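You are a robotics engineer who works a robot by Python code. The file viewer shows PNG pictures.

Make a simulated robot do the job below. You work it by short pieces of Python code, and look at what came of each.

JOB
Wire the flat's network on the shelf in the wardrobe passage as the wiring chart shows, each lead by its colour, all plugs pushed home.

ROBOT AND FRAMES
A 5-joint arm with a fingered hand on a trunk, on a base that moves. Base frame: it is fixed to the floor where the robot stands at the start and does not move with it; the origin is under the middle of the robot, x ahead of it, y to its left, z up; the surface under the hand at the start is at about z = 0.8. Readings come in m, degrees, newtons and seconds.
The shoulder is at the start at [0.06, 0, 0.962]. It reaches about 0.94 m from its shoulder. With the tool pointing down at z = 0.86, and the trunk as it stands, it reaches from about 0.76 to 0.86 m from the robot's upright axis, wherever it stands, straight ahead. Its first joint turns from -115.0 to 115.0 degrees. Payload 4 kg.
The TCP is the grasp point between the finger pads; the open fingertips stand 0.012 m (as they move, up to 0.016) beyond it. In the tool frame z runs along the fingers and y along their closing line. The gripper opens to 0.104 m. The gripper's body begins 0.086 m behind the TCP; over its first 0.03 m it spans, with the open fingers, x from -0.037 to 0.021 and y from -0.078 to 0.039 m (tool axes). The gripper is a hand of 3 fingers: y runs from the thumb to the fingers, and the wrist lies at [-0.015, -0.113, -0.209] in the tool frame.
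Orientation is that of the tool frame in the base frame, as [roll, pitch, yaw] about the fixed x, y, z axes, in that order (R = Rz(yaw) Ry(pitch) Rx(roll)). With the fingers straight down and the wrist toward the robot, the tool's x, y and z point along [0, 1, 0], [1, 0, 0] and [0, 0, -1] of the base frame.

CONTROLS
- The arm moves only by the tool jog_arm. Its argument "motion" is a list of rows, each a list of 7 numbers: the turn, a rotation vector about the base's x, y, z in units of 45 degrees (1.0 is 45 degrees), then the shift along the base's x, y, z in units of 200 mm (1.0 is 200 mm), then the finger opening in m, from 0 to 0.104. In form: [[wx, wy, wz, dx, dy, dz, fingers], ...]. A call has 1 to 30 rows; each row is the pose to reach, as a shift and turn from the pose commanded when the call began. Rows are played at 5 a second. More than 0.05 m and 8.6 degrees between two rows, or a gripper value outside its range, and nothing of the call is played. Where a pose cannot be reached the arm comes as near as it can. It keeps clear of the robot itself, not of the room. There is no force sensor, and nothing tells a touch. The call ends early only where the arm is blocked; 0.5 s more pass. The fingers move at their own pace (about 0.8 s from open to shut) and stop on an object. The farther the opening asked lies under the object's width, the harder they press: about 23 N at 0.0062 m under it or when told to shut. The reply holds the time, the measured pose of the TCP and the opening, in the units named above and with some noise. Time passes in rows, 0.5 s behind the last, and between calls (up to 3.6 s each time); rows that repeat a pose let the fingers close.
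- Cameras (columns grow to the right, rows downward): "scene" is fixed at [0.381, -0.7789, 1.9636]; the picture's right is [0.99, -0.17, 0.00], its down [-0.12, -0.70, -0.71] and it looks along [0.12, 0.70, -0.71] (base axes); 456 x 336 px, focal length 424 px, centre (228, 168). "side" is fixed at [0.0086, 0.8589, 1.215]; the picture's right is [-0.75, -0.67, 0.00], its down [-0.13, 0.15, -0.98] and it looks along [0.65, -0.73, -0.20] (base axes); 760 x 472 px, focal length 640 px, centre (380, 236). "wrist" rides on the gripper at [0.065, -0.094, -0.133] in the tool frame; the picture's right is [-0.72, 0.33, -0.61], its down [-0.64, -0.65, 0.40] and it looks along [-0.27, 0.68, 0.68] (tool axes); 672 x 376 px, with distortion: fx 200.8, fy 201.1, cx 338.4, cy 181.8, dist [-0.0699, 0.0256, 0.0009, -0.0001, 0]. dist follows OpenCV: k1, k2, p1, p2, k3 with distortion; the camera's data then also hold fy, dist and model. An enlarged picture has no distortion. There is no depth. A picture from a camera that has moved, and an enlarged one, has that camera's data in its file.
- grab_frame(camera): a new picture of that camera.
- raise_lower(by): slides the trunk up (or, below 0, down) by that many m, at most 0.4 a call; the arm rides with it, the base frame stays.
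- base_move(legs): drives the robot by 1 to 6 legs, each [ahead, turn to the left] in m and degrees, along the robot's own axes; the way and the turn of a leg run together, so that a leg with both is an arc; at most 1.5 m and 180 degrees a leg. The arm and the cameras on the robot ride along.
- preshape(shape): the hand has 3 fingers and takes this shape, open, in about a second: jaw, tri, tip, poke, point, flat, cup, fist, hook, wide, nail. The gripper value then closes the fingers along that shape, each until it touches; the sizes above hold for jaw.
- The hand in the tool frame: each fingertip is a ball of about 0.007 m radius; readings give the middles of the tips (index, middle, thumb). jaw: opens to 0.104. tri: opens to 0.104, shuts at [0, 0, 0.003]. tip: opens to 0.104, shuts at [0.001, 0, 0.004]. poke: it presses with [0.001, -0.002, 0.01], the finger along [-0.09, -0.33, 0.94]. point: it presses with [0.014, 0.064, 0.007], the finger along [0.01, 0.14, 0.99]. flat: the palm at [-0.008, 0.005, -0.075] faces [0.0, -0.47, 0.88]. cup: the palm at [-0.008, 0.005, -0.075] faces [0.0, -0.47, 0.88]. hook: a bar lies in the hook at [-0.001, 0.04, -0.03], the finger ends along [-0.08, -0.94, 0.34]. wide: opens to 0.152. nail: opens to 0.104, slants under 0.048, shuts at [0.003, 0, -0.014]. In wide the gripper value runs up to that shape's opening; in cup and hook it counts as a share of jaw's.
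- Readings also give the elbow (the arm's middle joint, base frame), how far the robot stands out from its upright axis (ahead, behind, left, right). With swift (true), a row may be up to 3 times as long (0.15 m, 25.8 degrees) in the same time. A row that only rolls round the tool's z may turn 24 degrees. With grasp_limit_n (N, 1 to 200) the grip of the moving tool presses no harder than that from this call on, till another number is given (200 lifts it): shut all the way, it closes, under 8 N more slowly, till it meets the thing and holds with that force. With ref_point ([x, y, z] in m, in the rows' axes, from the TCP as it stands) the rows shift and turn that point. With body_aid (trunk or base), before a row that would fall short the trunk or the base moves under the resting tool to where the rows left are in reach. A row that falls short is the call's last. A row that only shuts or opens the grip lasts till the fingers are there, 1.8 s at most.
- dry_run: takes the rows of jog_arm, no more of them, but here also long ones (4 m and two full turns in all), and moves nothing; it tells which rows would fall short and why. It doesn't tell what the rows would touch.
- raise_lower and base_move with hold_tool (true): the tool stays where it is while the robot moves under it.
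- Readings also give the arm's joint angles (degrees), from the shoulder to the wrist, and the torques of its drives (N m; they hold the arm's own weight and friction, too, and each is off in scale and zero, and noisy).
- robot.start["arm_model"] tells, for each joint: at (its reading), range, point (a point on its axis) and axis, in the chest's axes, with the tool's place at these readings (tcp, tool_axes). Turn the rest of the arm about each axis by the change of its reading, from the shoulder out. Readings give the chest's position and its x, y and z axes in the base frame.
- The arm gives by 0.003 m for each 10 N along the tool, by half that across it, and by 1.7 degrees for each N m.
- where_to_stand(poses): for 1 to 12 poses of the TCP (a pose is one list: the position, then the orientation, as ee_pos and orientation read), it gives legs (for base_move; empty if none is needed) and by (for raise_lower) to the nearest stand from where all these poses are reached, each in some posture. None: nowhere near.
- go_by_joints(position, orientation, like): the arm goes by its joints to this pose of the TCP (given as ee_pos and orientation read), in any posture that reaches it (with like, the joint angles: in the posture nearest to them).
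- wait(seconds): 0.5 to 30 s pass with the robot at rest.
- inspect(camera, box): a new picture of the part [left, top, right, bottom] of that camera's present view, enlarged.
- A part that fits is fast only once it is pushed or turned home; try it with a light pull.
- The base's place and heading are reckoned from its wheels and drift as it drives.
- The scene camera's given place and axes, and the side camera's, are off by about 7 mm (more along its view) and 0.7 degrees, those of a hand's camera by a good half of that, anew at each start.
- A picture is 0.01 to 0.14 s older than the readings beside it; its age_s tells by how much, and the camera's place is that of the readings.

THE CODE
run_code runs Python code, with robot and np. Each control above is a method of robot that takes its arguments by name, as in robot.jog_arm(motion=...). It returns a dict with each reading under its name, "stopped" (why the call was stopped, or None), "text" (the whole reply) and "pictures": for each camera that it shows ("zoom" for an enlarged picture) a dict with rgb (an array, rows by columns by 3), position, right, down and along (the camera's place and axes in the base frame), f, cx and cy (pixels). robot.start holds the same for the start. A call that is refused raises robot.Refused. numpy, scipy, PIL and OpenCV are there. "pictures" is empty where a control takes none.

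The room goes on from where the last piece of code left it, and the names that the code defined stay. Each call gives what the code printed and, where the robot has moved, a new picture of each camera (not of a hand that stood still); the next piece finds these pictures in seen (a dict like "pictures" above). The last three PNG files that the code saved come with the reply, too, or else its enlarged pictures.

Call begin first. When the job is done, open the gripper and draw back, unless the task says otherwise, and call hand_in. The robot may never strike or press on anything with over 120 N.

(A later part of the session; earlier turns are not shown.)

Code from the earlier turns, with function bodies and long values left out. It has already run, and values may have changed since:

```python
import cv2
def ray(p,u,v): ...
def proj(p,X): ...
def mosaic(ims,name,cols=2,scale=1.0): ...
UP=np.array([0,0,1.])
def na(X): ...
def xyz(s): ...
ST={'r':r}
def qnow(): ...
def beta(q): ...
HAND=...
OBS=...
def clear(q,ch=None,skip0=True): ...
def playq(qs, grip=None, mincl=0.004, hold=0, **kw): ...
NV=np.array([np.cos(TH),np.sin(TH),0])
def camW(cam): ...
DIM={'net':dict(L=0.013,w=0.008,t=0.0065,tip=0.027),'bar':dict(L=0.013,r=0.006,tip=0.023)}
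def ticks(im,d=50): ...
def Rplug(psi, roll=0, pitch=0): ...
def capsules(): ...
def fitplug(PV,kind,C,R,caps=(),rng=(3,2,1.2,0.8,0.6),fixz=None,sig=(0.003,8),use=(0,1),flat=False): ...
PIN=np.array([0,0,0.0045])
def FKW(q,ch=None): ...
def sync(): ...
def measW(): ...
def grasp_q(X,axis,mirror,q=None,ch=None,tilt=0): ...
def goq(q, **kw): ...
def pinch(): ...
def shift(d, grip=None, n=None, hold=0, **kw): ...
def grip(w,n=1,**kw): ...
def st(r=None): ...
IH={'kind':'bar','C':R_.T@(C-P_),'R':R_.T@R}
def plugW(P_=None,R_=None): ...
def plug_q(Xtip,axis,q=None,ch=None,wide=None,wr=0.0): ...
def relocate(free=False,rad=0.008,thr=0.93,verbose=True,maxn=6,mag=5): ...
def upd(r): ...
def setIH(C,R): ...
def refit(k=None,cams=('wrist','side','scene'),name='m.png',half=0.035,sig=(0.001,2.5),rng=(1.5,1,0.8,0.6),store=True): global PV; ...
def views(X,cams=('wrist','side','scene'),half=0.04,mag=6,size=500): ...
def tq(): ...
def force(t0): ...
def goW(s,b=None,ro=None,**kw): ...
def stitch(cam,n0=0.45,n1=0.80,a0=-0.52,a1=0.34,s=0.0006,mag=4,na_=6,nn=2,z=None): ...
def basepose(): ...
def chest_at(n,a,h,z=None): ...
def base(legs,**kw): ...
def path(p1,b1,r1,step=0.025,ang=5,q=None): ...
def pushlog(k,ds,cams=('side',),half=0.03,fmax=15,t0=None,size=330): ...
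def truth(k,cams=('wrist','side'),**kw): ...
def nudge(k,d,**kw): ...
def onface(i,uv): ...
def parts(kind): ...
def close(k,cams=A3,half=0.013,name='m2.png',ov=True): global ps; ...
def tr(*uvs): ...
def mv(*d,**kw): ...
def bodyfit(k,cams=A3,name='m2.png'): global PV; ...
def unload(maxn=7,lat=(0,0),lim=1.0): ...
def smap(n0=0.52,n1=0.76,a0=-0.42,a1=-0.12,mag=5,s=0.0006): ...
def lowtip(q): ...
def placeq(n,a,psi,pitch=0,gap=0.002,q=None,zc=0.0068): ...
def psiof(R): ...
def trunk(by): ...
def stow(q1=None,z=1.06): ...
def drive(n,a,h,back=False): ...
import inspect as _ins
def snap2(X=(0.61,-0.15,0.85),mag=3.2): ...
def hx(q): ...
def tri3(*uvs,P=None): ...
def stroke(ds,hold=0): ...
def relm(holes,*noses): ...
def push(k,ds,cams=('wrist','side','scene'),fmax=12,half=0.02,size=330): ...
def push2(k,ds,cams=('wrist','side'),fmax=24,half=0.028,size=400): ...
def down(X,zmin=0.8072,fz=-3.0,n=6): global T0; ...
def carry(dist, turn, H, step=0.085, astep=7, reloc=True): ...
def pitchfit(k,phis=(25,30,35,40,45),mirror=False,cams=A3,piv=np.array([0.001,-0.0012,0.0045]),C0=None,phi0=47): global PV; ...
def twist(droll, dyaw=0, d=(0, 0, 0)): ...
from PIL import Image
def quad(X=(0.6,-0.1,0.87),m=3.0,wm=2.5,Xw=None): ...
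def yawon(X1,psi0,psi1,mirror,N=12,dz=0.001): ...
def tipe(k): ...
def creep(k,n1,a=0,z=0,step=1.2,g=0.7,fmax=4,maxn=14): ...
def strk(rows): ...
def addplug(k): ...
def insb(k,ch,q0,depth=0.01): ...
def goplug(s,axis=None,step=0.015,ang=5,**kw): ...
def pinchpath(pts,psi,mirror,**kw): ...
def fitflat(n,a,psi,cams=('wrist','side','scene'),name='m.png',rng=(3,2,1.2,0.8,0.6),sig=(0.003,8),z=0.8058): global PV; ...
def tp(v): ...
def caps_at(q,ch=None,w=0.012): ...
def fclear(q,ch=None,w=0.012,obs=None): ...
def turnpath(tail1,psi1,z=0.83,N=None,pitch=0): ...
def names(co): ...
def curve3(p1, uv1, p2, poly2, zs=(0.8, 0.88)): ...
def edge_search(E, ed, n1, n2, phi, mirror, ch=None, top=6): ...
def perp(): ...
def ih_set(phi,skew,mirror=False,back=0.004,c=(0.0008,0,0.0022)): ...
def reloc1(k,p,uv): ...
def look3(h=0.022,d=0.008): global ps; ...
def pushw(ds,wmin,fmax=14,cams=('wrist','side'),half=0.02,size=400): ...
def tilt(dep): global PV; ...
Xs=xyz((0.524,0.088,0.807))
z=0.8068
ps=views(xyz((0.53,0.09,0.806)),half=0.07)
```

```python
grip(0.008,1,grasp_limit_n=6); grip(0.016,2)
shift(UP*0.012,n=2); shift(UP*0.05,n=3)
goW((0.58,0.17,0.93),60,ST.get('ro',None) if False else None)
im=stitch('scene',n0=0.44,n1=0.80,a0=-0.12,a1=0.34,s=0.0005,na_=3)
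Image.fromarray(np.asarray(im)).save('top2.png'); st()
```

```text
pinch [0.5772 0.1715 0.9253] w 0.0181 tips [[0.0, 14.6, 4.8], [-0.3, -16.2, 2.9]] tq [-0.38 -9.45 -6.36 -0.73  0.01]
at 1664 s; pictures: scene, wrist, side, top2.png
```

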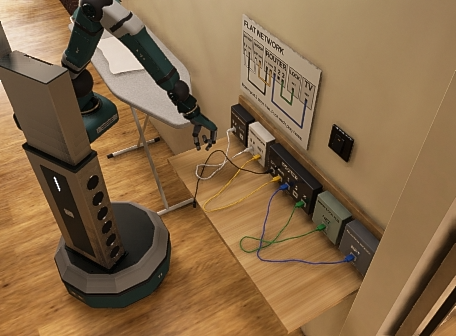

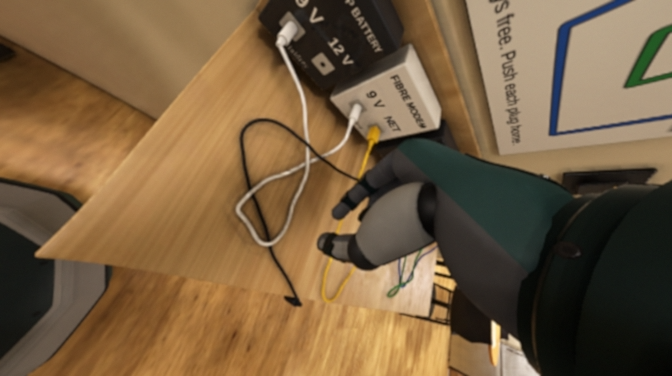

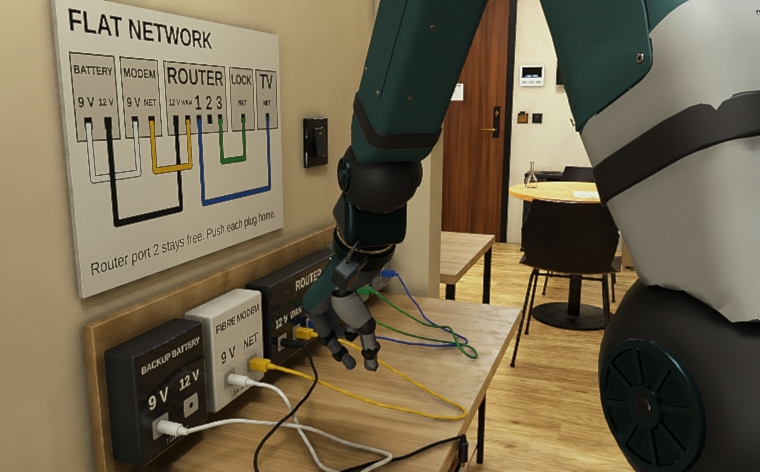

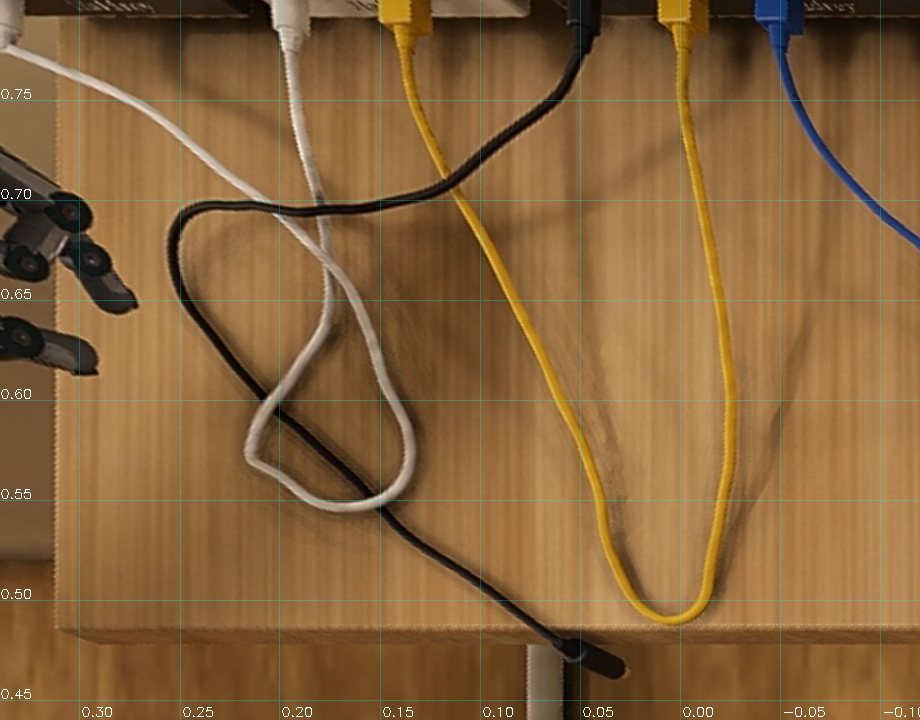

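```python
ps=views(xyz((0.48,0.055,0.785)),half=0.05); mosaic([ticks(np.clip((np.asarray(p['rgb'])/255.)**0.7*255,0,255).astype(np.uint8)) for p in ps],'m.png',3)
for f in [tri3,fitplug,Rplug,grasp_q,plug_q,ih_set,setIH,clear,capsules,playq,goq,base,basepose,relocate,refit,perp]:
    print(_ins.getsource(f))
print(OBS)
```

```text
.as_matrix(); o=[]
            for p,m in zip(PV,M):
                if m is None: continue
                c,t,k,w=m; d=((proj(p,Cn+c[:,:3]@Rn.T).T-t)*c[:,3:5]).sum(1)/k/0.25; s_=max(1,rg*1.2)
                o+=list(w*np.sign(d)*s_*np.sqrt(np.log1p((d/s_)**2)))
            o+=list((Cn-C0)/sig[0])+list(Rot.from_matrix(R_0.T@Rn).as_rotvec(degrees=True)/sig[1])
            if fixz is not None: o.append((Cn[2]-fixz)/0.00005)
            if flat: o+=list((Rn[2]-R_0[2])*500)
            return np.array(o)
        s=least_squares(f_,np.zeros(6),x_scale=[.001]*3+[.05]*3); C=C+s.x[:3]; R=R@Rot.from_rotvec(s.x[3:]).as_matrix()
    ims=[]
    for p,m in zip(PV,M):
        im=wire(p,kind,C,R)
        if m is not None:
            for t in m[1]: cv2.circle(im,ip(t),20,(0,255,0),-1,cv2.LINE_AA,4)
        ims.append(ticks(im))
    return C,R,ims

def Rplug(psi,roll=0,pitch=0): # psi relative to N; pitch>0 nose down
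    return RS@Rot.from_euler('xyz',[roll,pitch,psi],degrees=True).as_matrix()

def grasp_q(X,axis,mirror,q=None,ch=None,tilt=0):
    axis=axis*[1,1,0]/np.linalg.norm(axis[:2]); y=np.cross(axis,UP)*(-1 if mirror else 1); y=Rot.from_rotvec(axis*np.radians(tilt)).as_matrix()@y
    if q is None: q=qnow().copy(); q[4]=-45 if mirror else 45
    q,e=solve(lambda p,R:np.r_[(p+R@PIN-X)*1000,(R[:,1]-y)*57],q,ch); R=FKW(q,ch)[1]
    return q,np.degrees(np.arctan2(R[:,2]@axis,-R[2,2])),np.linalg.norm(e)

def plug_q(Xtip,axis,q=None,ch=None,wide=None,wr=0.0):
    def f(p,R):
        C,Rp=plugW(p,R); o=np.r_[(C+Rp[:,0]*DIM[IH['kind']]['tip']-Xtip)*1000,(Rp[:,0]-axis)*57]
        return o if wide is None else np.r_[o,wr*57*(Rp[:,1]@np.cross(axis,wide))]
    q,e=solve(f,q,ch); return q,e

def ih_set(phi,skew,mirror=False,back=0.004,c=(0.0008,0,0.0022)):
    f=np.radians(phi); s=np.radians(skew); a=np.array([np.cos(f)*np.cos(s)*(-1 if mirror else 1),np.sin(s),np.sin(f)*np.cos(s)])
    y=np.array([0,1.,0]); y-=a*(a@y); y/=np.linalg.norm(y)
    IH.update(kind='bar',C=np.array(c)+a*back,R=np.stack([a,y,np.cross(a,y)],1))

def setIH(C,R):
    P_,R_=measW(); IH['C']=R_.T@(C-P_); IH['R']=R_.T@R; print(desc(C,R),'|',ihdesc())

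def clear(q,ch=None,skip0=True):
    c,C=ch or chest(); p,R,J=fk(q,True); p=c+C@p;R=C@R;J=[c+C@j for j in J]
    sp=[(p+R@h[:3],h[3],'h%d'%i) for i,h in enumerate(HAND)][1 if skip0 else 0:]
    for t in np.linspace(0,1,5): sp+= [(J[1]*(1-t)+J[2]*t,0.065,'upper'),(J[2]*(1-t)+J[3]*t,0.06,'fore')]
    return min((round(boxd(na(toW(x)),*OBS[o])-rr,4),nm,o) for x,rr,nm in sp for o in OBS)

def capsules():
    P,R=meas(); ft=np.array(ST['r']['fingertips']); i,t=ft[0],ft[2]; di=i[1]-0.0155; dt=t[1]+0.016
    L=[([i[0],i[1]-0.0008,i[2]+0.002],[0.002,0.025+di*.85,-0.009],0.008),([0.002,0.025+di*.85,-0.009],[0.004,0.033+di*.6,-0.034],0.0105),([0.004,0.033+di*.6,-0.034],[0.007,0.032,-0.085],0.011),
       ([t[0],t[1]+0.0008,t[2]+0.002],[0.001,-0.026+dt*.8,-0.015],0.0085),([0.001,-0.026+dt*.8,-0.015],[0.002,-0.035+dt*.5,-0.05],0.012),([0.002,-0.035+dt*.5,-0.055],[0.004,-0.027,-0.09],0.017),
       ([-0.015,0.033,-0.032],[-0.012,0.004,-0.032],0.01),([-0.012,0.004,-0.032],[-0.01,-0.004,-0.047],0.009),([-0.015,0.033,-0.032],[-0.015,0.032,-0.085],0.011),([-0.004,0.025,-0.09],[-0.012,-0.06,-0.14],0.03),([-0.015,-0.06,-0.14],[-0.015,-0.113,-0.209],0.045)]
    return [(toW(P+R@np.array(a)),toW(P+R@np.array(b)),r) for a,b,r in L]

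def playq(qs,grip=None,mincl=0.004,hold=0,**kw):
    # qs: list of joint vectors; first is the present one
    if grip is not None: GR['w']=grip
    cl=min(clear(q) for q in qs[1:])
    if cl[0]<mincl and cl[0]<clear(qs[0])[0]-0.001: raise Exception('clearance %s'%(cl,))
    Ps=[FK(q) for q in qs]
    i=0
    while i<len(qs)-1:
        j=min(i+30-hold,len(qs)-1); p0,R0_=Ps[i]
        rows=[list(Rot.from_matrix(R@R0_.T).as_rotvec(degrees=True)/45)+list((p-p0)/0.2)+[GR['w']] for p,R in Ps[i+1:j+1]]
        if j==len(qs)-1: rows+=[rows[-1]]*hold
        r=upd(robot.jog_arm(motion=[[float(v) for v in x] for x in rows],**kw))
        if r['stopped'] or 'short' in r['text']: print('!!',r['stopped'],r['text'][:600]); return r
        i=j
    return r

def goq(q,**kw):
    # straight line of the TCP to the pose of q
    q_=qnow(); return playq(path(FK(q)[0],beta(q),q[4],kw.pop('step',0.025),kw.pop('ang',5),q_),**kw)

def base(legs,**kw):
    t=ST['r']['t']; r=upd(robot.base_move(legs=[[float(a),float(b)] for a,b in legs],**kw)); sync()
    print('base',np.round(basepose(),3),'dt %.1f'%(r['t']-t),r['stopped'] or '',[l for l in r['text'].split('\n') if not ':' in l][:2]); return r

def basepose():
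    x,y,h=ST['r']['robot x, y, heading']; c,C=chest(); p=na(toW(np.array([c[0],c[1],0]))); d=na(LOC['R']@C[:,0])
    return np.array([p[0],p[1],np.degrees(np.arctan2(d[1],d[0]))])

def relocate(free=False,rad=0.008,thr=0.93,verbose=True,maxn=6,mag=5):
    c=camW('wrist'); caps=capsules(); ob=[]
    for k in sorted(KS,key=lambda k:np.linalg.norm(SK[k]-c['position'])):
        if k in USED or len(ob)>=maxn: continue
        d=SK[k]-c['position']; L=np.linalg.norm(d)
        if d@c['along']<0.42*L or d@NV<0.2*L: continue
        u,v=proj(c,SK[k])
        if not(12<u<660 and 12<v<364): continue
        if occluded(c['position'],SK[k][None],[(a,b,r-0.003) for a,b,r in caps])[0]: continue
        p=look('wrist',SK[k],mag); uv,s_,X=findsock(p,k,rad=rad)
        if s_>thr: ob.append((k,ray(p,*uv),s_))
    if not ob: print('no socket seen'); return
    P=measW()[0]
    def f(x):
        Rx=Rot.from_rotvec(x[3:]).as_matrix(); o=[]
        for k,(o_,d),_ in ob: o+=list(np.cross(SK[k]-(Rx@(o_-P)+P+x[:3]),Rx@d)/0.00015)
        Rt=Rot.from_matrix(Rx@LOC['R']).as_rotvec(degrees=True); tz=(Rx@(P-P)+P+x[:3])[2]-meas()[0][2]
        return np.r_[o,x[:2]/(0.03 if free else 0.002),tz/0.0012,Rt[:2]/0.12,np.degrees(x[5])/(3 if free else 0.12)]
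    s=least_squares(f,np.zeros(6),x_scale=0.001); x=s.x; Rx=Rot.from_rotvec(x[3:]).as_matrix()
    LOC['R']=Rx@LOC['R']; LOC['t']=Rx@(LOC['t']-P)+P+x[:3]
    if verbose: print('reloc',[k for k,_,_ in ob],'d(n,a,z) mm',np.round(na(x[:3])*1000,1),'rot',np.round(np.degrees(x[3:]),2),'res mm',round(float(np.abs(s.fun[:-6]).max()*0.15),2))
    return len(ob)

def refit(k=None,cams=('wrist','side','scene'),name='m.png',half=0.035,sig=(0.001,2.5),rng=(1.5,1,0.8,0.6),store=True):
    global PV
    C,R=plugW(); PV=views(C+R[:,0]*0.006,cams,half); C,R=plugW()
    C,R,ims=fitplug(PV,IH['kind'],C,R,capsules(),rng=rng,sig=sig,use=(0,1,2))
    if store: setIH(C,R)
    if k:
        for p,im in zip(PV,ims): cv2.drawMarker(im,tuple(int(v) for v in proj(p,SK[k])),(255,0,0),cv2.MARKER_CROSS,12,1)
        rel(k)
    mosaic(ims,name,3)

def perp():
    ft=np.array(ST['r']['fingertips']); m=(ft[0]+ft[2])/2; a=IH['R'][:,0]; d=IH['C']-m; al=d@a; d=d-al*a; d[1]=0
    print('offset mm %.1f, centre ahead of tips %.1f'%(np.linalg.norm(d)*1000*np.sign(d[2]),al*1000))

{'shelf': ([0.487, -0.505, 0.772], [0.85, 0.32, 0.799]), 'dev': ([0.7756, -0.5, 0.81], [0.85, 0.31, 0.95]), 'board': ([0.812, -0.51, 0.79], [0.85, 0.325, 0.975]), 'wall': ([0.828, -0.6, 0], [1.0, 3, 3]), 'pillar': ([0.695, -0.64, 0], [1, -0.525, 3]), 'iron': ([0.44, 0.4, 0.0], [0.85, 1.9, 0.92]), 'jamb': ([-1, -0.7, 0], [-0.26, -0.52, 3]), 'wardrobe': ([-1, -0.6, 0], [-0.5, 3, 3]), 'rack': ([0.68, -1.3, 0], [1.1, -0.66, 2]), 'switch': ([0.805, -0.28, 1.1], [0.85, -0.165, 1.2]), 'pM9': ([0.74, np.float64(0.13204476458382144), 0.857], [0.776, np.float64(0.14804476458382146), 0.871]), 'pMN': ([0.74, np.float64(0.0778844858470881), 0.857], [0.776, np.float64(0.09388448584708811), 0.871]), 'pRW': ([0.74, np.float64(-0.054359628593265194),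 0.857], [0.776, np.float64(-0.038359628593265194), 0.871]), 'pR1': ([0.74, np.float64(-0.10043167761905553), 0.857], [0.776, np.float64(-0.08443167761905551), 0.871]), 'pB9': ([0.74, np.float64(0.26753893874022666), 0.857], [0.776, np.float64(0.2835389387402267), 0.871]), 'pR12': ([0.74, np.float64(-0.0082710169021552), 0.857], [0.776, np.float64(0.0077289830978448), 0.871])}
at 1664 s; pictures: m.png
```

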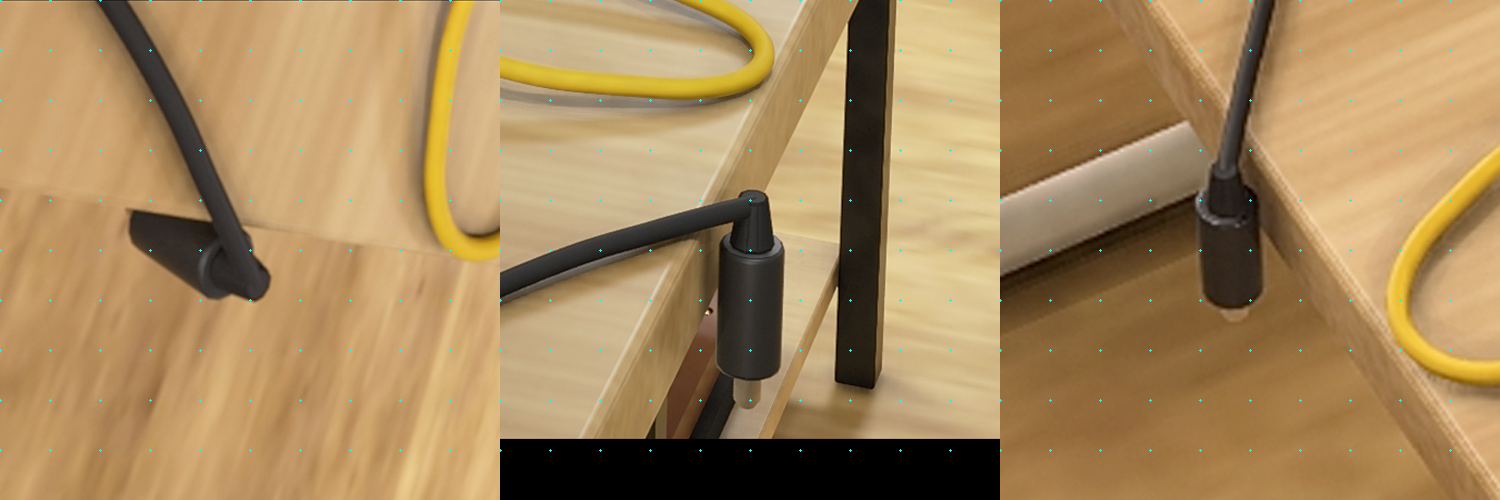

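```python
def tri(ps_,uvs):
    A=np.zeros((3,3));b=np.zeros(3);Ls=[]
    for p,uv in zip(ps_,uvs):
        if uv is None: continue
        o,d=ray(p,*uv); d=d/np.linalg.norm(d); M=np.eye(3)-np.outer(d,d); A+=M; b+=M@o; Ls.append((o,M))
    X=np.linalg.solve(A,b); return X,[round(float(np.linalg.norm(M@(X-o))*1000),2) for o,M in Ls]
Xt,e=tri(ps,[(255,284),(253,196),(228,172)]); print(na(Xt).round(4),e)
Xn,e=tri(ps,[None,(247,406),(237,316)]); print(na(Xn).round(4),e)
print(np.linalg.norm(Xt-Xn),DIM['bar'])
ax=(Xn-Xt)/np.linalg.norm(Xn-Xt); C=Xn-ax*(DIM['bar']['tip']-0.001)
y=np.cross(ax,NV); y/=np.linalg.norm(y); R=np.stack([ax,y,np.cross(ax,y)],1)
PV=ps; C,R,ims=fitplug(PV,'bar',C,R,capsules(),rng=(3,2,1.2,0.8,0.6),sig=(0.002,5),use=(0,1,2)); print(na(C).round(4),na(R[:,0]).round(3))
# draw the shelf's edges
for p,im in zip(PV,ims):
    for zz in (0.799,0.779):
        for a_ in np.arange(0.0,0.12,0.005): cv2.circle(im,tuple(int(v) for v in proj(p,xyz((0.487,a_,zz)))),2,(255,0,0),-1)
mosaic(ims,'m.png',3); Ch,Rh=C.copy(),R.copy()
print(PIN,HAND, basepose(), robot.start['arm_model'])
```

```text
[0.4788 0.0634 0.8006] [1.3, 1.15, 1.4]
[0.4787 0.0632 0.756 ] [0.87, 0.87]
0.044609605184770085 {'L': 0.013, 'r': 0.0064, 'tip': 0.023}
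[0.4781 0.0625 0.7776] [-0.004 -0.004 -1.   ]
[0.     0.     0.0045] [[ 0.     0.     0.003  0.008]
 [ 0.     0.03  -0.035  0.012]
 [ 0.    -0.04  -0.05   0.014]
 [-0.018  0.015 -0.037  0.009]
 [ 0.     0.03  -0.085  0.024]
 [ 0.    -0.03  -0.105  0.03 ]
 [-0.015 -0.06  -0.14   0.04 ]
 [-0.015 -0.113 -0.209  0.05 ]
 [ 0.065 -0.094 -0.133  0.03 ]] [ 0.2094  0.5014 30.033 ] {'at': [-35.34, 2.49, 0.0, 75.14, 0.0, 65.38, 0.78], 'range': [[-112.0, 112.0], [-18.0, 155.0], [0.0, 0.0], [2.0, 147.0], [0.0, 0.0], [-115.0, 115.0], [-172.0, 172.0]], 'point': [[0.06, -0.0001, -0.0999], [0.06, -0.0001, 0.0001], [0.0636, 0.0024, 0.1018], [0.1025, 0.0299, 0.3375], [0.1863, 0.0894, 0.3983], [0.3785, 0.2257, 0.45], [0.4128, 0.25, 0.3941]], 'axis': [[0.0, 0.0001, -1.0], [-0.5784, 0.8157, 0.0001], [0.0, 0.0, 0.0], [-0.5784, 0.8157, 0.0001], [0.0, 0.0, 0.0], [-0.5784, 0.8157, 0.0001], [0.4908, 0.3482, -0.7987]], 'slides': [False, False, False, False, False, False, False], 'tcp': [0.4622, 0.3041, 0.2409], 'tool_axes': [[-0.5694, 0.822, 0.0083], [0.822, 0.5695, -0.0001], [-0.0048, 0.0068, -1.0]]}
at 1664 s; pictures: m.png
```

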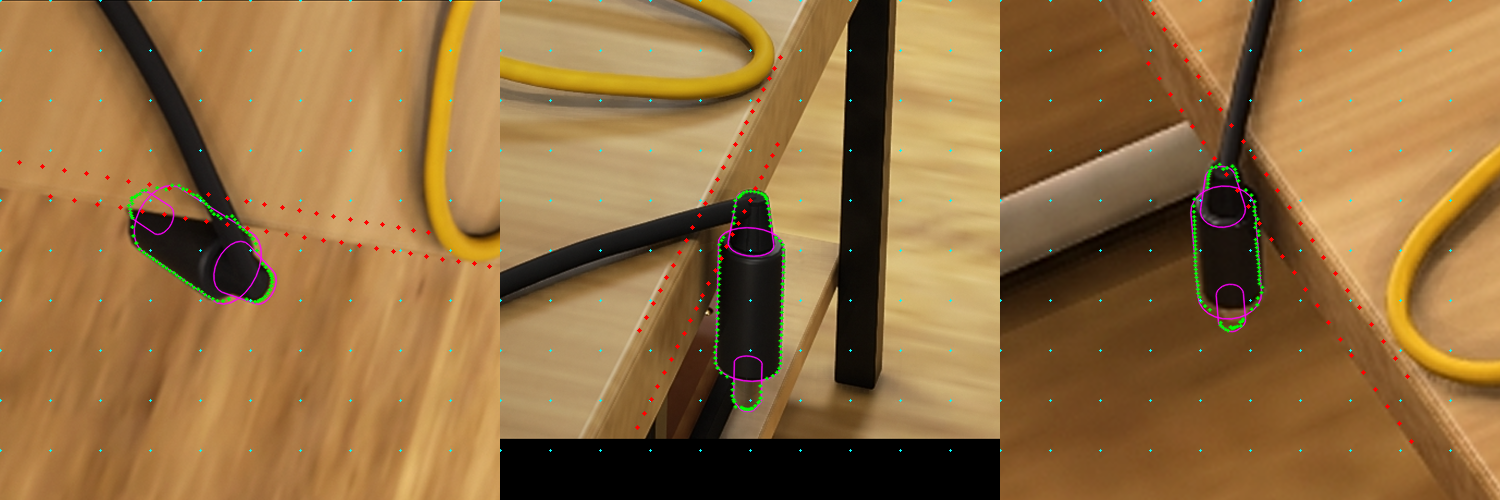

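```python
print(na(camW('side')['position']),na(camW('scene')['position']))
print({k:v for k,v in ST['r'].items() if k not in('text','pictures')})
```

```text
[0.312  0.8051 1.2174] [ 0.0765 -0.8728  1.9667]
{'stopped': None, 't': 1664.2, 'ee_pos': [0.4925, 0.3692, 0.9309], 'orientation': [-167.6, 17.2, 95.0], 'width': 0.0181, 'shape': 'tip', 'fingertips': [[0.0, 0.0146, 0.0048], [-0.0096, -0.0038, -0.0466], [-0.0003, -0.0162, 0.0029]], 'joint angles': [77.6, 20.5, 0.0, 122.7, 0.0, 7.1, -36.7], 'joint torques': [-0.38, -9.45, -0.32, -6.36, 0.07, -0.73, 0.01], 'elbow': [0.2082, 0.5297, 1.4174], "joints allow a turn about the tool's z of": [0.0, 0.0], 'trunk travel left (down, up)': [-0.624, 0.366], 'robot x, y, heading': [0.0356, 0.5598, 49.7], 'stands out': [0.286, 0.286, 0.326, 0.514], 'chest position': [0.0338, 0.5549, 1.1102], 'chest axes': [[0.6485, 0.7612, 0.0], [-0.7612, 0.6485, 0.0], [0.0, 0.0, 1.0]]}
at 1664 s; pictures: none, as the robot has not moved
```

```python
triuv=tri
def tri(*rays):
    A=np.zeros((3,3));b=np.zeros(3);Ls=[]
    for o,d in rays:
        d=d/np.linalg.norm(d); M=np.eye(3)-np.outer(d,d); A+=M; b+=M@o; Ls.append((o,M))
    X=np.linalg.solve(A,b); return X,[float(np.linalg.norm(M@(X-o))) for o,M in Ls]
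OBS['shelf']=([0.487,-0.505,0.778],[0.85,0.32,0.799])
def hang_q(C,phi,mirror,ch=None,q=None,back=0.003):
    old=dict(IH); ih_set(phi,0,mirror,back=back,c=(0,0,0.003))
    if q is None: q=np.array([60,60,100,-40,90. if mirror else -90.])
    q,e=plug_q(C-UP*0.023,-UP,np.array(q,float),ch); IH.update(old); return q,np.linalg.norm(e)
def ydir(q,ch=None):
    R=FKW(q,ch)[1]; y=na(R[:,1]); z=na(R[:,2]); return round(np.degrees(np.arctan2(y[1],y[0]))),round(np.degrees(np.arctan2(z[1],z[0])))
for back in (0,0.15,0.25,0.3):
  n_,a_=0.2094-back*np.cos(np.radians(30)),0.5014-back*0.5
  for cz in (1.11,0.95):
    ch=chest_at(n_,a_,30,cz); print('--- back',back,round(n_,3),round(a_,3),cz)
    for phi in (35,55):
        q,e=hang_q(Ch,phi,True,ch); print("A'",phi,q.round(0),round(e,1),ydir(q,ch),fclear(q,ch,0.022,['shelf','iron']))
    for a2,z2 in ((0.06,0.73),(0.2,0.73),(0.2,0.70)):
        q,e=hang_q(xyz((0.475,a2,z2)),32,False,ch); print('A',a2,z2,q.round(0),round(e,1),ydir(q,ch),fclear(q,ch,0.026,['shelf','iron']))
    ih_set(32,0); q,e=insb('B12',ch,[50,40,90,20,66],0.005); print('ins',q.round(0),round(e,1),'yincl %.0f'%np.degrees(np.arcsin(-FKW(q,ch)[1][2,1])),fclear(q,ch),clear(q,ch))
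```

```text
--- back 0 0.209 0.501 1.11
A' 35 [100.  60. 127. -70.  67.] 0.0 (-117, -27) {'shelf': (-7.2, 't1')}
A' 55 [ 99.  50. 126. -46.  49.] 0.0 (-107, -17) {'shelf': (-4.5, 't1')}
A 0.06 0.73 [ 92.  66. 122. -73. -70.] 0.0 (-14, -104) {'shelf': (-37.7, 'palm')}
A 0.2 0.73 [ 83.  71. 139. -95. -70.] 0.0 (-5, -95) {'shelf': (-37.7, 'palm')}
A 0.2 0.7 [ 83.  76. 134. -96. -70.] 0.0 (-5, -95) {'shelf': (-14.3, 'palm')}
ins [ 66.  39. 111.  -1.  70.] 0.0 yincl 22 {'pM9': (24.2, 'i3'), 'pB9': (22.5, 't2'), 'dev': (13.2, 'i1')} (np.float64(0.0222), 'h1', 'pM9')
--- back 0 0.209 0.501 0.95
A' 35 [100.  29. 139. -51.  67.] 0.0 (-117, -27) {'shelf': (-7.2, 't1')}
A' 55 [ 99.  22. 133. -24.  49.] 0.0 (-107, -17) {'shelf': (-4.5, 't1')}
A 0.06 0.73 [ 92.  36. 136. -57. -70.] 0.0 (-14, -104) {'shelf': (-37.7, 'palm')}
A 0.2 0.73 [ 84.  19. 147. -29. -66.] 22.3 (-5, -109) {'shelf': (-31.6, 'palm')}
A 0.2 0.7 [ 83.  27. 147. -39. -67.] 20.9 (-5, -108) {'shelf': (-39.4, 'palm')}
ins [ 66.  20. 108.  20.  70.] 0.0 yincl 22 {'pM9': (24.2, 'i3'), 'pB9': (22.5, 't2'), 'dev': (13.2, 'i1')} (np.float64(0.0222), 'h1', 'pM9')
--- back 0.15 0.079 0.426 1.11
A' 35 [ 83.  60. 126. -69.  67.] 0.0 (-100, -10) {'shelf': (-3.1, 't1')}
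A' 55 [ 83.  51. 125. -44.  49.] 0.0 (-90, 0) {'shelf': (-1.1, 'i1')}
A 0.06 0.73 [ 76.  66. 121. -72. -70.] 0.0 (3, -87) {'shelf': (-37.7, 'palm')}
A 0.2 0.73 [ 63.  68. 135. -88. -70.] 0.0 (16, -74) {'shelf': (-21.5, 'palm')}
A 0.2 0.7 [ 63.  74. 130. -89. -70.] 0.0 (16, -74) {'shelf': (-6.1, 'palm')}
ins [54. 48. 90. 15. 84.] 0.0 yincl 30 {'pM9': (19.6, 'i3'), 'dev': (13.2, 'i1')} (np.float64(0.0188), 'h1', 'pM9')
--- back 0.15 0.079 0.426 0.95
A' 35 [ 83.  29. 138. -50.  67.] 0.0 (-100, -10) {'shelf': (-3.1, 't1')}
A' 55 [ 83.  23. 132. -23.  49.] 0.0 (-90, 0) {'shelf': (-1.1, 'i1')}
A 0.06 0.73 [ 76.  36. 135. -56. -70.] 0.0 (3, -87) {'shelf': (-37.7, 'palm')}
A 0.2 0.73 [ 63.  25. 147. -46. -68.] 12.2 (15, -81) {'shelf': (-36.2, 'palm')}
A 0.2 0.7 [ 63.  34. 147. -59. -69.] 8.8 (15, -78) {'shelf': (-13.4, 'palm')}
ins [54. 33. 86. 33. 84.] 0.0 yincl 30 {'pM9': (19.6, 'i3'), 'dev': (13.2, 'i1')} (np.float64(0.0188), 'h1', 'pM9')
--- back 0.25 -0.007 0.376 1.11
A' 35 [ 73.  60. 121. -64.  67.] 0.0 (-90, 0) {'shelf': (-1.3, 'i1')}
A' 55 [ 72.  52. 119. -40.  49.] 0.0 (-80, 10) {'shelf': (-3.8, 'i1')}
A 0.06 0.73 [ 66.  66. 116. -67. -70.] 0.0 (13, -77) {'shelf': (-25.6, 'palm')}
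A 0.2 0.73 [ 52.  66. 128. -79. -70.] 0.0 (26, -64) {'shelf': (-8.5, 'm3')}
A 0.2 0.7 [ 52.  72. 124. -81. -70.] 0.0 (26, -64) {'shelf': (2.4, 'palm')}
ins [48. 58. 69. 26. 91.] 0.0 yincl 33 {'pM9': (17.4, 'i3'), 'dev': (13.2, 'i1')} (np.float64(0.0177), 'h1', 'pM9')
--- back 0.25 -0.007 0.376 0.95
A' 35 [ 73.  31. 133. -47.  67.] 0.0 (-90, 0) {'shelf': (-1.3, 'i1')}
A' 55 [ 72.  25. 126. -21.  49.] 0.0 (-80, 10) {'shelf': (-3.8, 'i1')}
A 0.06 0.73 [ 66.  37. 130. -52. -70.] 0.0 (13, -77) {'shelf': (-25.7, 'palm')}
A 0.2 0.73 [ 52.  34. 144. -62. -70.] 0.0 (26, -64) {'shelf': (-8.5, 'm3')}
A 0.2 0.7 [ 52.  40. 142. -67. -70.] 0.0 (26, -64) {'shelf': (2.4, 'palm')}
ins [48. 45. 66. 43. 91.] 0.0 yincl 33 {'pM9': (17.4, 'i3'), 'dev': (13.2, 'i1')} (np.float64(0.0177), 'h1', 'pM9')
--- back 0.3 -0.05 0.351 1.11
A' 35 [ 68.  61. 118. -61.  67.] 0.0 (-85, 5) {'shelf': (-2.6, 'i1')}
A' 55 [ 68.  53. 115. -37.  49.] 0.0 (-75, 15) {'shelf': (-5.0, 'i1')}
A 0.06 0.73 [ 61.  66. 113. -64. -70.] 0.0 (17, -73) {'shelf': (-19.2, 'palm')}
A 0.2 0.73 [ 48.  66. 124. -74. -70.] 0.0 (31, -59) {'shelf': (-6.1, 'm3')}
A 0.2 0.7 [ 48.  71. 120. -76. -70.] 0.0 (31, -59) {'shelf': (7.2, 'palm')}
ins [45. 65. 55. 33. 94.] 0.0 yincl 35 {'pM9': (16.6, 'i3'), 'dev': (13.2, 'i1')} (np.float64(0.0174), 'h1', 'pM9')
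--- back 0.3 -0.05 0.351 0.95
A' 35 [ 68.  33. 129. -44.  67.] 0.0 (-85, 5) {'shelf': (-2.6, 'i1')}
A' 55 [ 68.  28. 122. -19.  49.] 0.0 (-75, 15) {'shelf': (-5.0, 'i1')}
A 0.06 0.73 [ 61.  39. 126. -50. -70.] 0.0 (17, -73) {'shelf': (-19.2, 'palm')}
A 0.2 0.73 [ 48.  35. 138. -58. -70.] 0.0 (31, -59) {'shelf': (-6.1, 'm3')}
A 0.2 0.7 [ 48.  41. 137. -62. -70.] 0.0 (31, -59) {'shelf': (7.2, 'palm')}
ins [45. 54. 51. 50. 94.] 0.0 yincl 35 {'pM9': (16.6, 'i3'), 'dev': (13.2, 'i1')} (np.float64(0.0174), 'h1', 'pM9')
at 1664 s; pictures: none, as the robot has not moved
```

```python
goW((0.60,0.17,0.97),55,15)
relocate(thr=0.86)
base([(-0.25,0)])
goW((0.60,0.17,0.97),55,15)
print(relocate(free=True,rad=0.02,mag=3.5,thr=0.86)); print(relocate(thr=0.86)); print(basepose())
```

```text
reloc ['B12', 'R2'] d(n,a,z) mm [-0.3 -0.1 -0.2] rot [-0.08 -0.03  0.1 ] res mm 0.03
base [-0.01   0.373 30.363] dt 1.8  []
reloc ['B12'] d(n,a,z) mm [1.5 0.4 0.4] rot [ 0.05  0.   -0.  ] res mm 0.0
1
reloc ['B12'] d(n,a,z) mm [-0.  0. -0.] rot [0. 0. 0.] res mm 0.0
1
[-0.0086  0.3742 30.3513]
at 1672 s; pictures: scene, wrist, side, 5058_zoom.png, 5063_zoom.png, 5064_zoom.png
```

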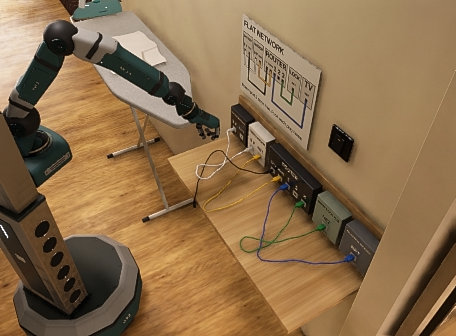

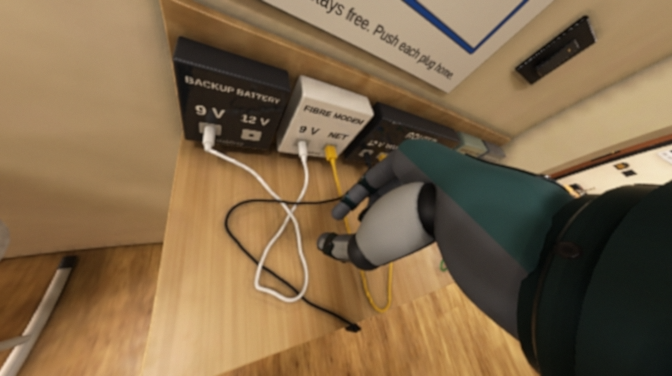

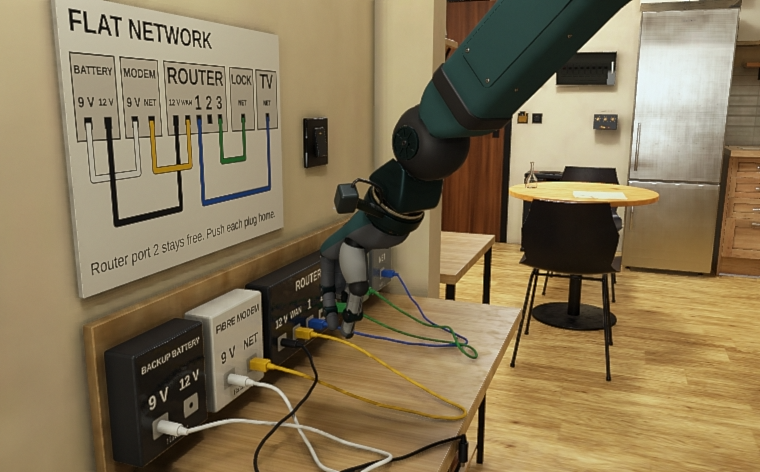

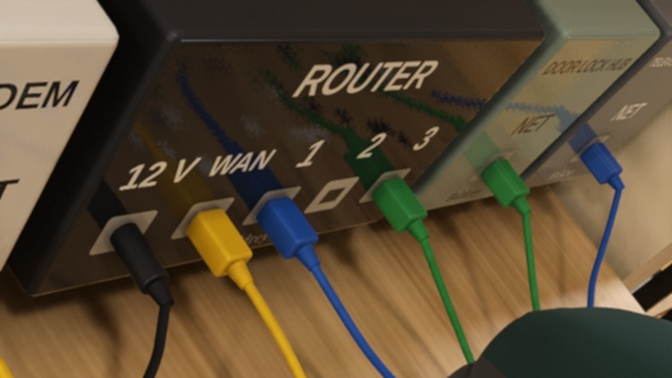

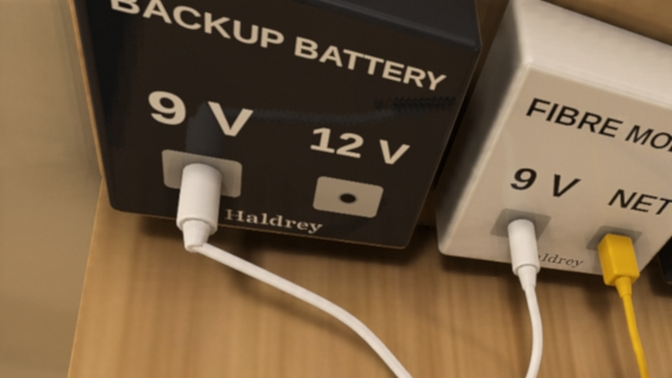

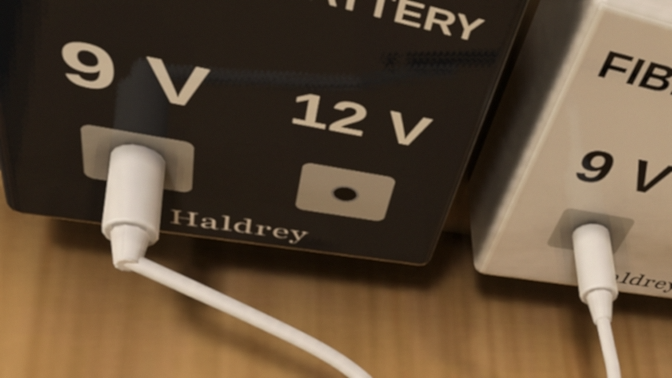

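```python
qg,e=hang_q(Ch-NV*0.0015,35,True); print(qg.round(1),e,beta(qg),ydir(qg))
Pg,Rg=FKW(qg)
goW((0.42,0.07,0.92),40,50,grip=0.022)
goW(tuple(na(Pg-Rg[:,2]*0.05)),beta(qg),qg[4])
goW(tuple(na(Pg-Rg[:,2]*0.025)),beta(qg),qg[4],step=0.012); st()
PV=views(Ch,('wrist','side','scene'),0.045)
C,R,ims=fitplug(PV,'bar',Ch,Rh,capsules(),rng=(3,2,1.2,0.8,0.6),sig=(0.002,5),use=(0,1,2)); print(na(C).round(4),na(R[:,0]).round(3))
for p,im in zip(PV,ims):
    ft=np.array(ST['r']['fingertips'])*1000
    for i in (0,2): cv2.drawMarker(im,tuple(int(v) for v in proj(p,tp(ft[i]))),(255,0,0),cv2.MARKER_CROSS,12,1)
mosaic(ims,'m.png',3)
```

```text
[ 72.8  60.5 121.3 -64.5  67.2] 2.520743875371087e-13 27.333771461188405 (-90, 0)
pinch [0.4579 0.062  0.795 ] w 0.0223 tips [[0.0, 18.2, 4.6], [-0.3, -18.7, 3.5]] tq [ -0.57 -11.65  -1.46  -1.03  -0.05] 
[0.4781 0.0618 0.7782] [-0.008  0.041 -0.999]
at 1678 s; pictures: scene, wrist, side, m.png
```

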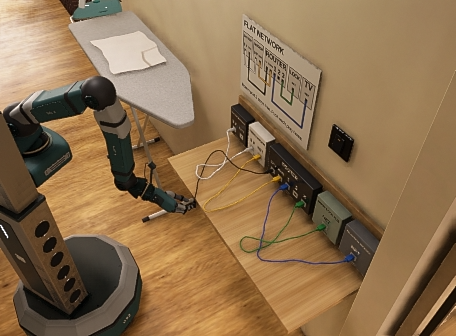

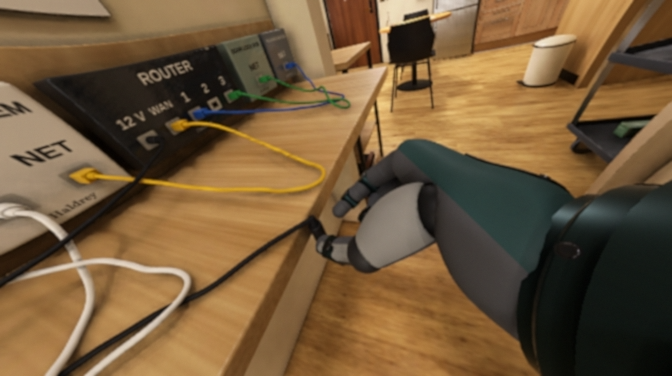

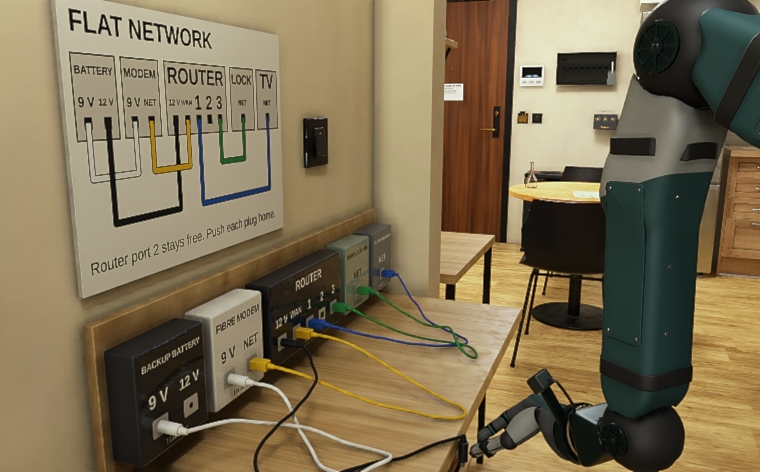

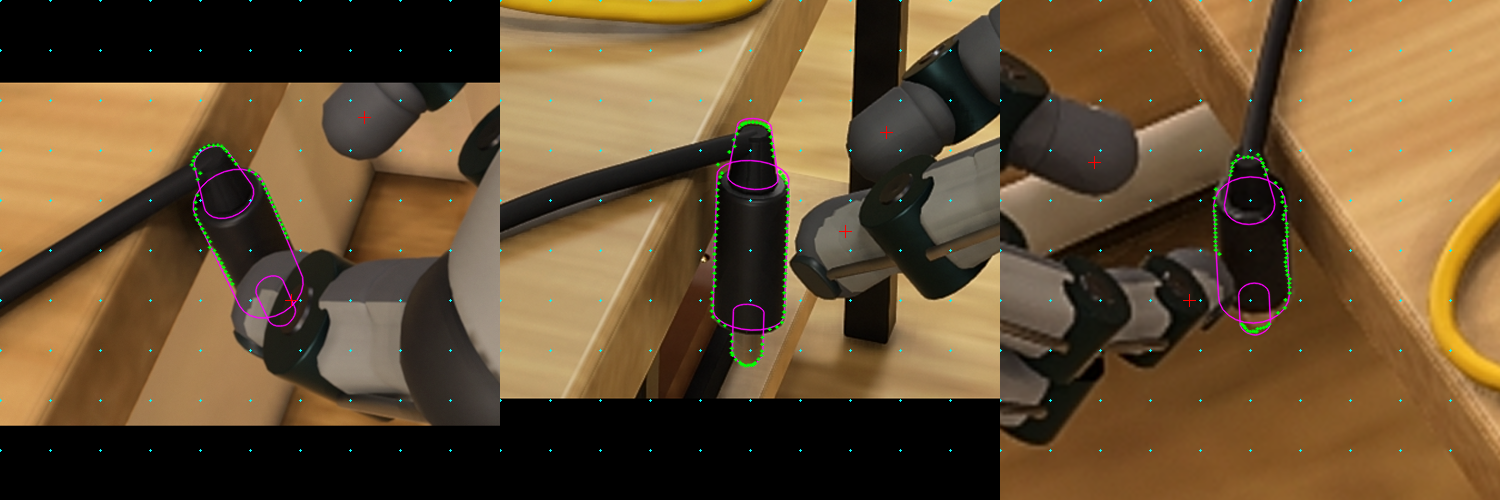

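```python
Ch,Rh=C.copy(),R.copy()
Xp=Ch+UP*0.002-NV*0.001
T0=np.mean([tq()]+[(upd(robot.wait(seconds=0.5)),tq())[1] for i in range(1)],0); sync()
for f_ in (0.5,0.6,1,1):
    e=Xp-pinch(); shift(e*f_,n=3,mincl=-0.006); print(na(pinch()).round(4),force(T0).round(1))
grip(0.015,2); grip(0,grasp_limit_n=5); st()
IH['kind']='bar'; setIH(Ch,Rh); refit(sig=(0.002,6),rng=(3,2,1.2,0.8,0.6)); perp()
```

```text
[0.4685 0.0626 0.7888] [ 0.3 -0.1  0.4]
[0.4737 0.0633 0.7825] [ 0.1 -1.1 -0.2]
[0.4759 0.061  0.7804] [ 0.8 -1.1 -0.8]
[0.4756 0.0621 0.7797] [0.7 1.5 0.2]
pinch [0.4773 0.0627 0.7788] w 0.0146 tips [[1.0, 12.5, 3.6], [0.0, -12.3, 3.2]] tq [ -1.24 -13.07  -2.95  -1.2   -0.05] 
n,a,z [0.4781 0.0618 0.7782] psi 100.5 pitch 87.6 roll -81.5 | in hand: C [-0.   0.8  5.5] phi 34.5 skew -2.2
n,a,z [0.4794 0.0613 0.7763] psi -47.1 pitch 88.1 roll 130.1 | in hand: C [-0.9  1.4  7.6] phi 36.2 skew 1.6
offset mm 2.6, centre ahead of tips 3.6
at 1684 s; pictures: scene, wrist, side, m.png
```

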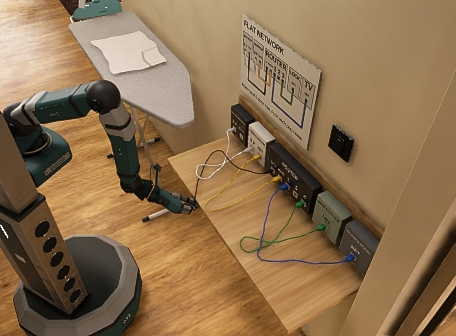

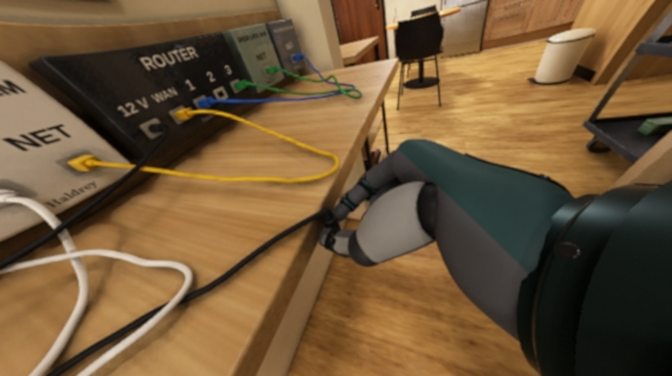

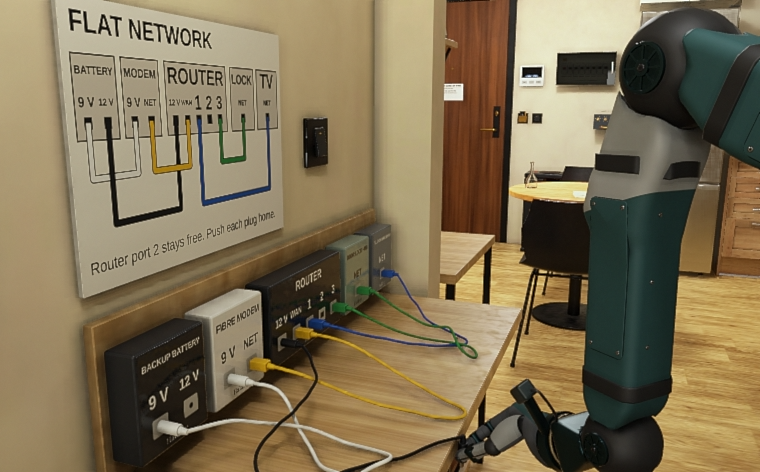

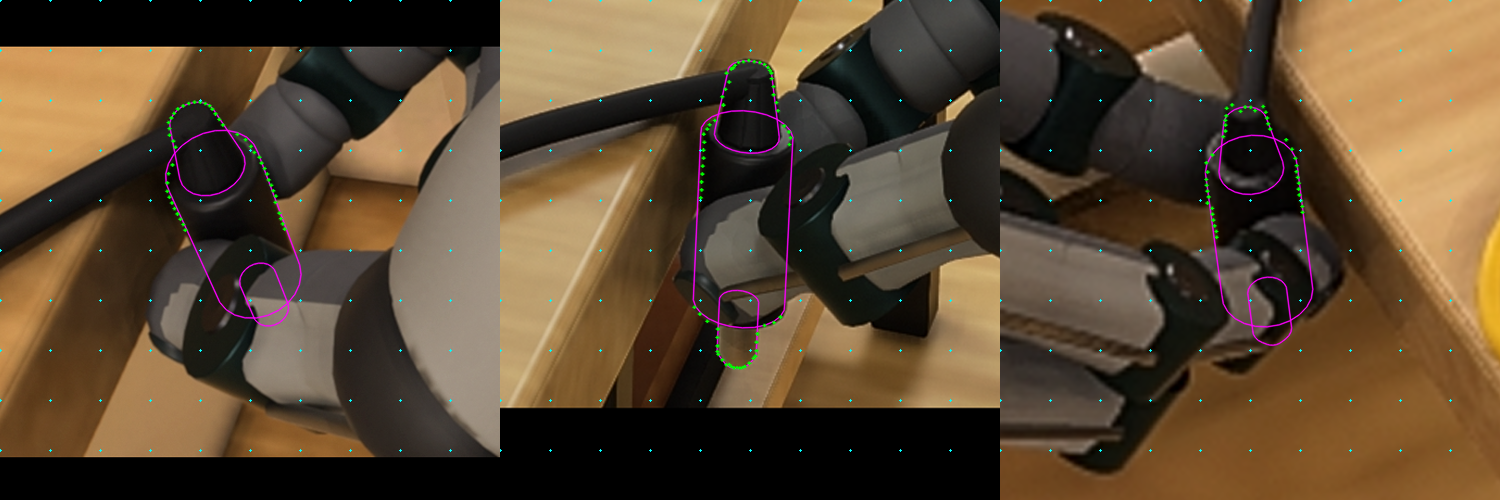

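```python
grip(0,grasp_limit_n=10)
mv(-12,0,0,n=3)
for a_ in (0.10,0.14,0.18):
    goplug((0.464,a_,0.755),-UP,step=0.012)
im=stitch('scene',n0=0.40,n1=0.80,a0=-0.12,a1=0.34,s=0.0006,na_=3)
Image.fromarray(np.asarray(im)).save('top2.png')
```

```text
tip [0.464  0.0992 0.7564] q [ 70.6  58.5 127.6 -66.9  67.5] (np.float64(0.043), 'h1', 'shelf') w 0.0114
tip [0.4642 0.1417 0.7532] q [ 66.9  59.1 131.  -70.8  68.1] (np.float64(0.041), 'h1', 'shelf') w 0.0114
tip [0.4638 0.18   0.7544] q [ 63.3  59.1 134.  -73.8  67.4] (np.float64(0.0389), 'h1', 'shelf') w 0.0114
at 1690 s; pictures: scene, wrist, side, top2.png
```

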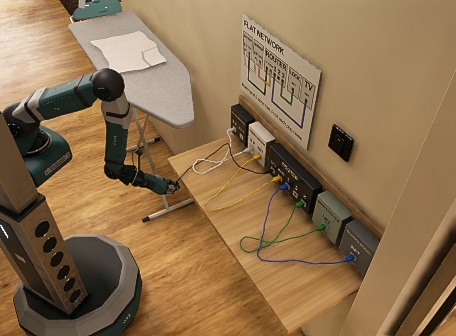

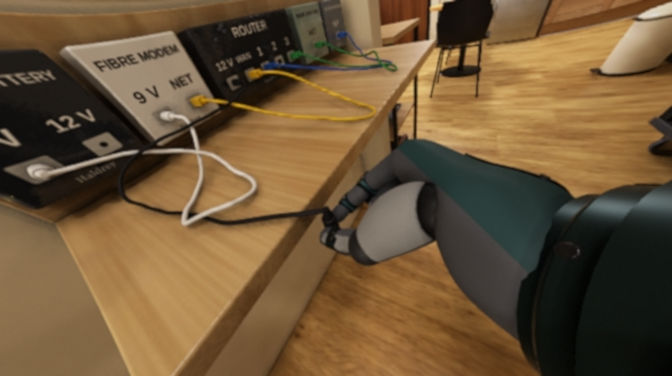

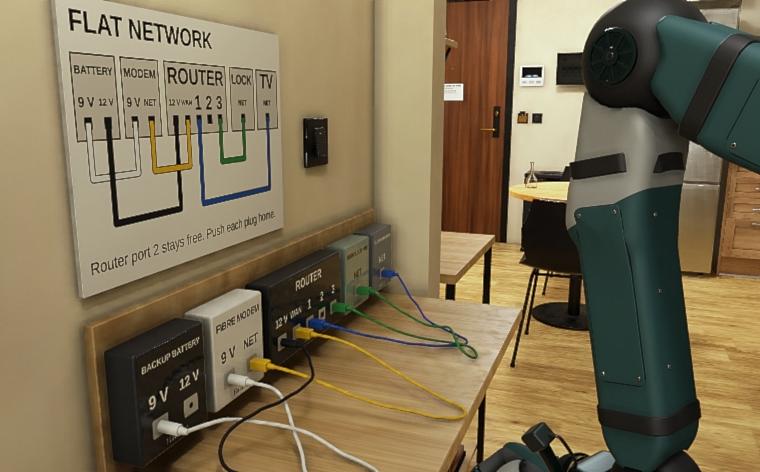

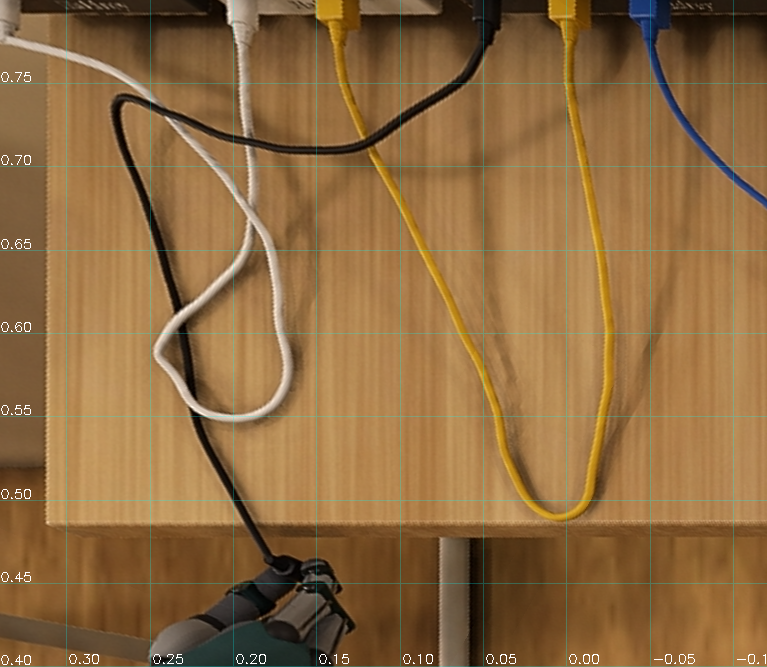

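```python
print(na(plugW()[0]))
q=qnow()
goW(tuple(na(measW()[0])+np.array([-0.04,0.02,0.0])),beta(q)+8,q[4],step=0.012)
goW(tuple(na(measW()[0])+np.array([-0.03,0.035,0.0])),beta(q)+16,q[4],step=0.012); st(); print(qnow())
im=stitch('scene',n0=0.36,n1=0.80,a0=-0.12,a1=0.34,s=0.0006,na_=3)
Image.fromarray(np.asarray(im)).save('top2.png')
```

```text
[0.4639 0.18   0.7774]
pinch [0.3934 0.2353 0.7801] w 0.0114 tips [[1.4, 11.2, 2.8], [0.5, -10.8, 2.9]] tq [-0.62 -9.89  0.92 -0.83  0.  ] 
[ 62.   49.6 146.7 -61.1  67.5]
at 1693 s; pictures: scene, wrist, side, top2.png
```

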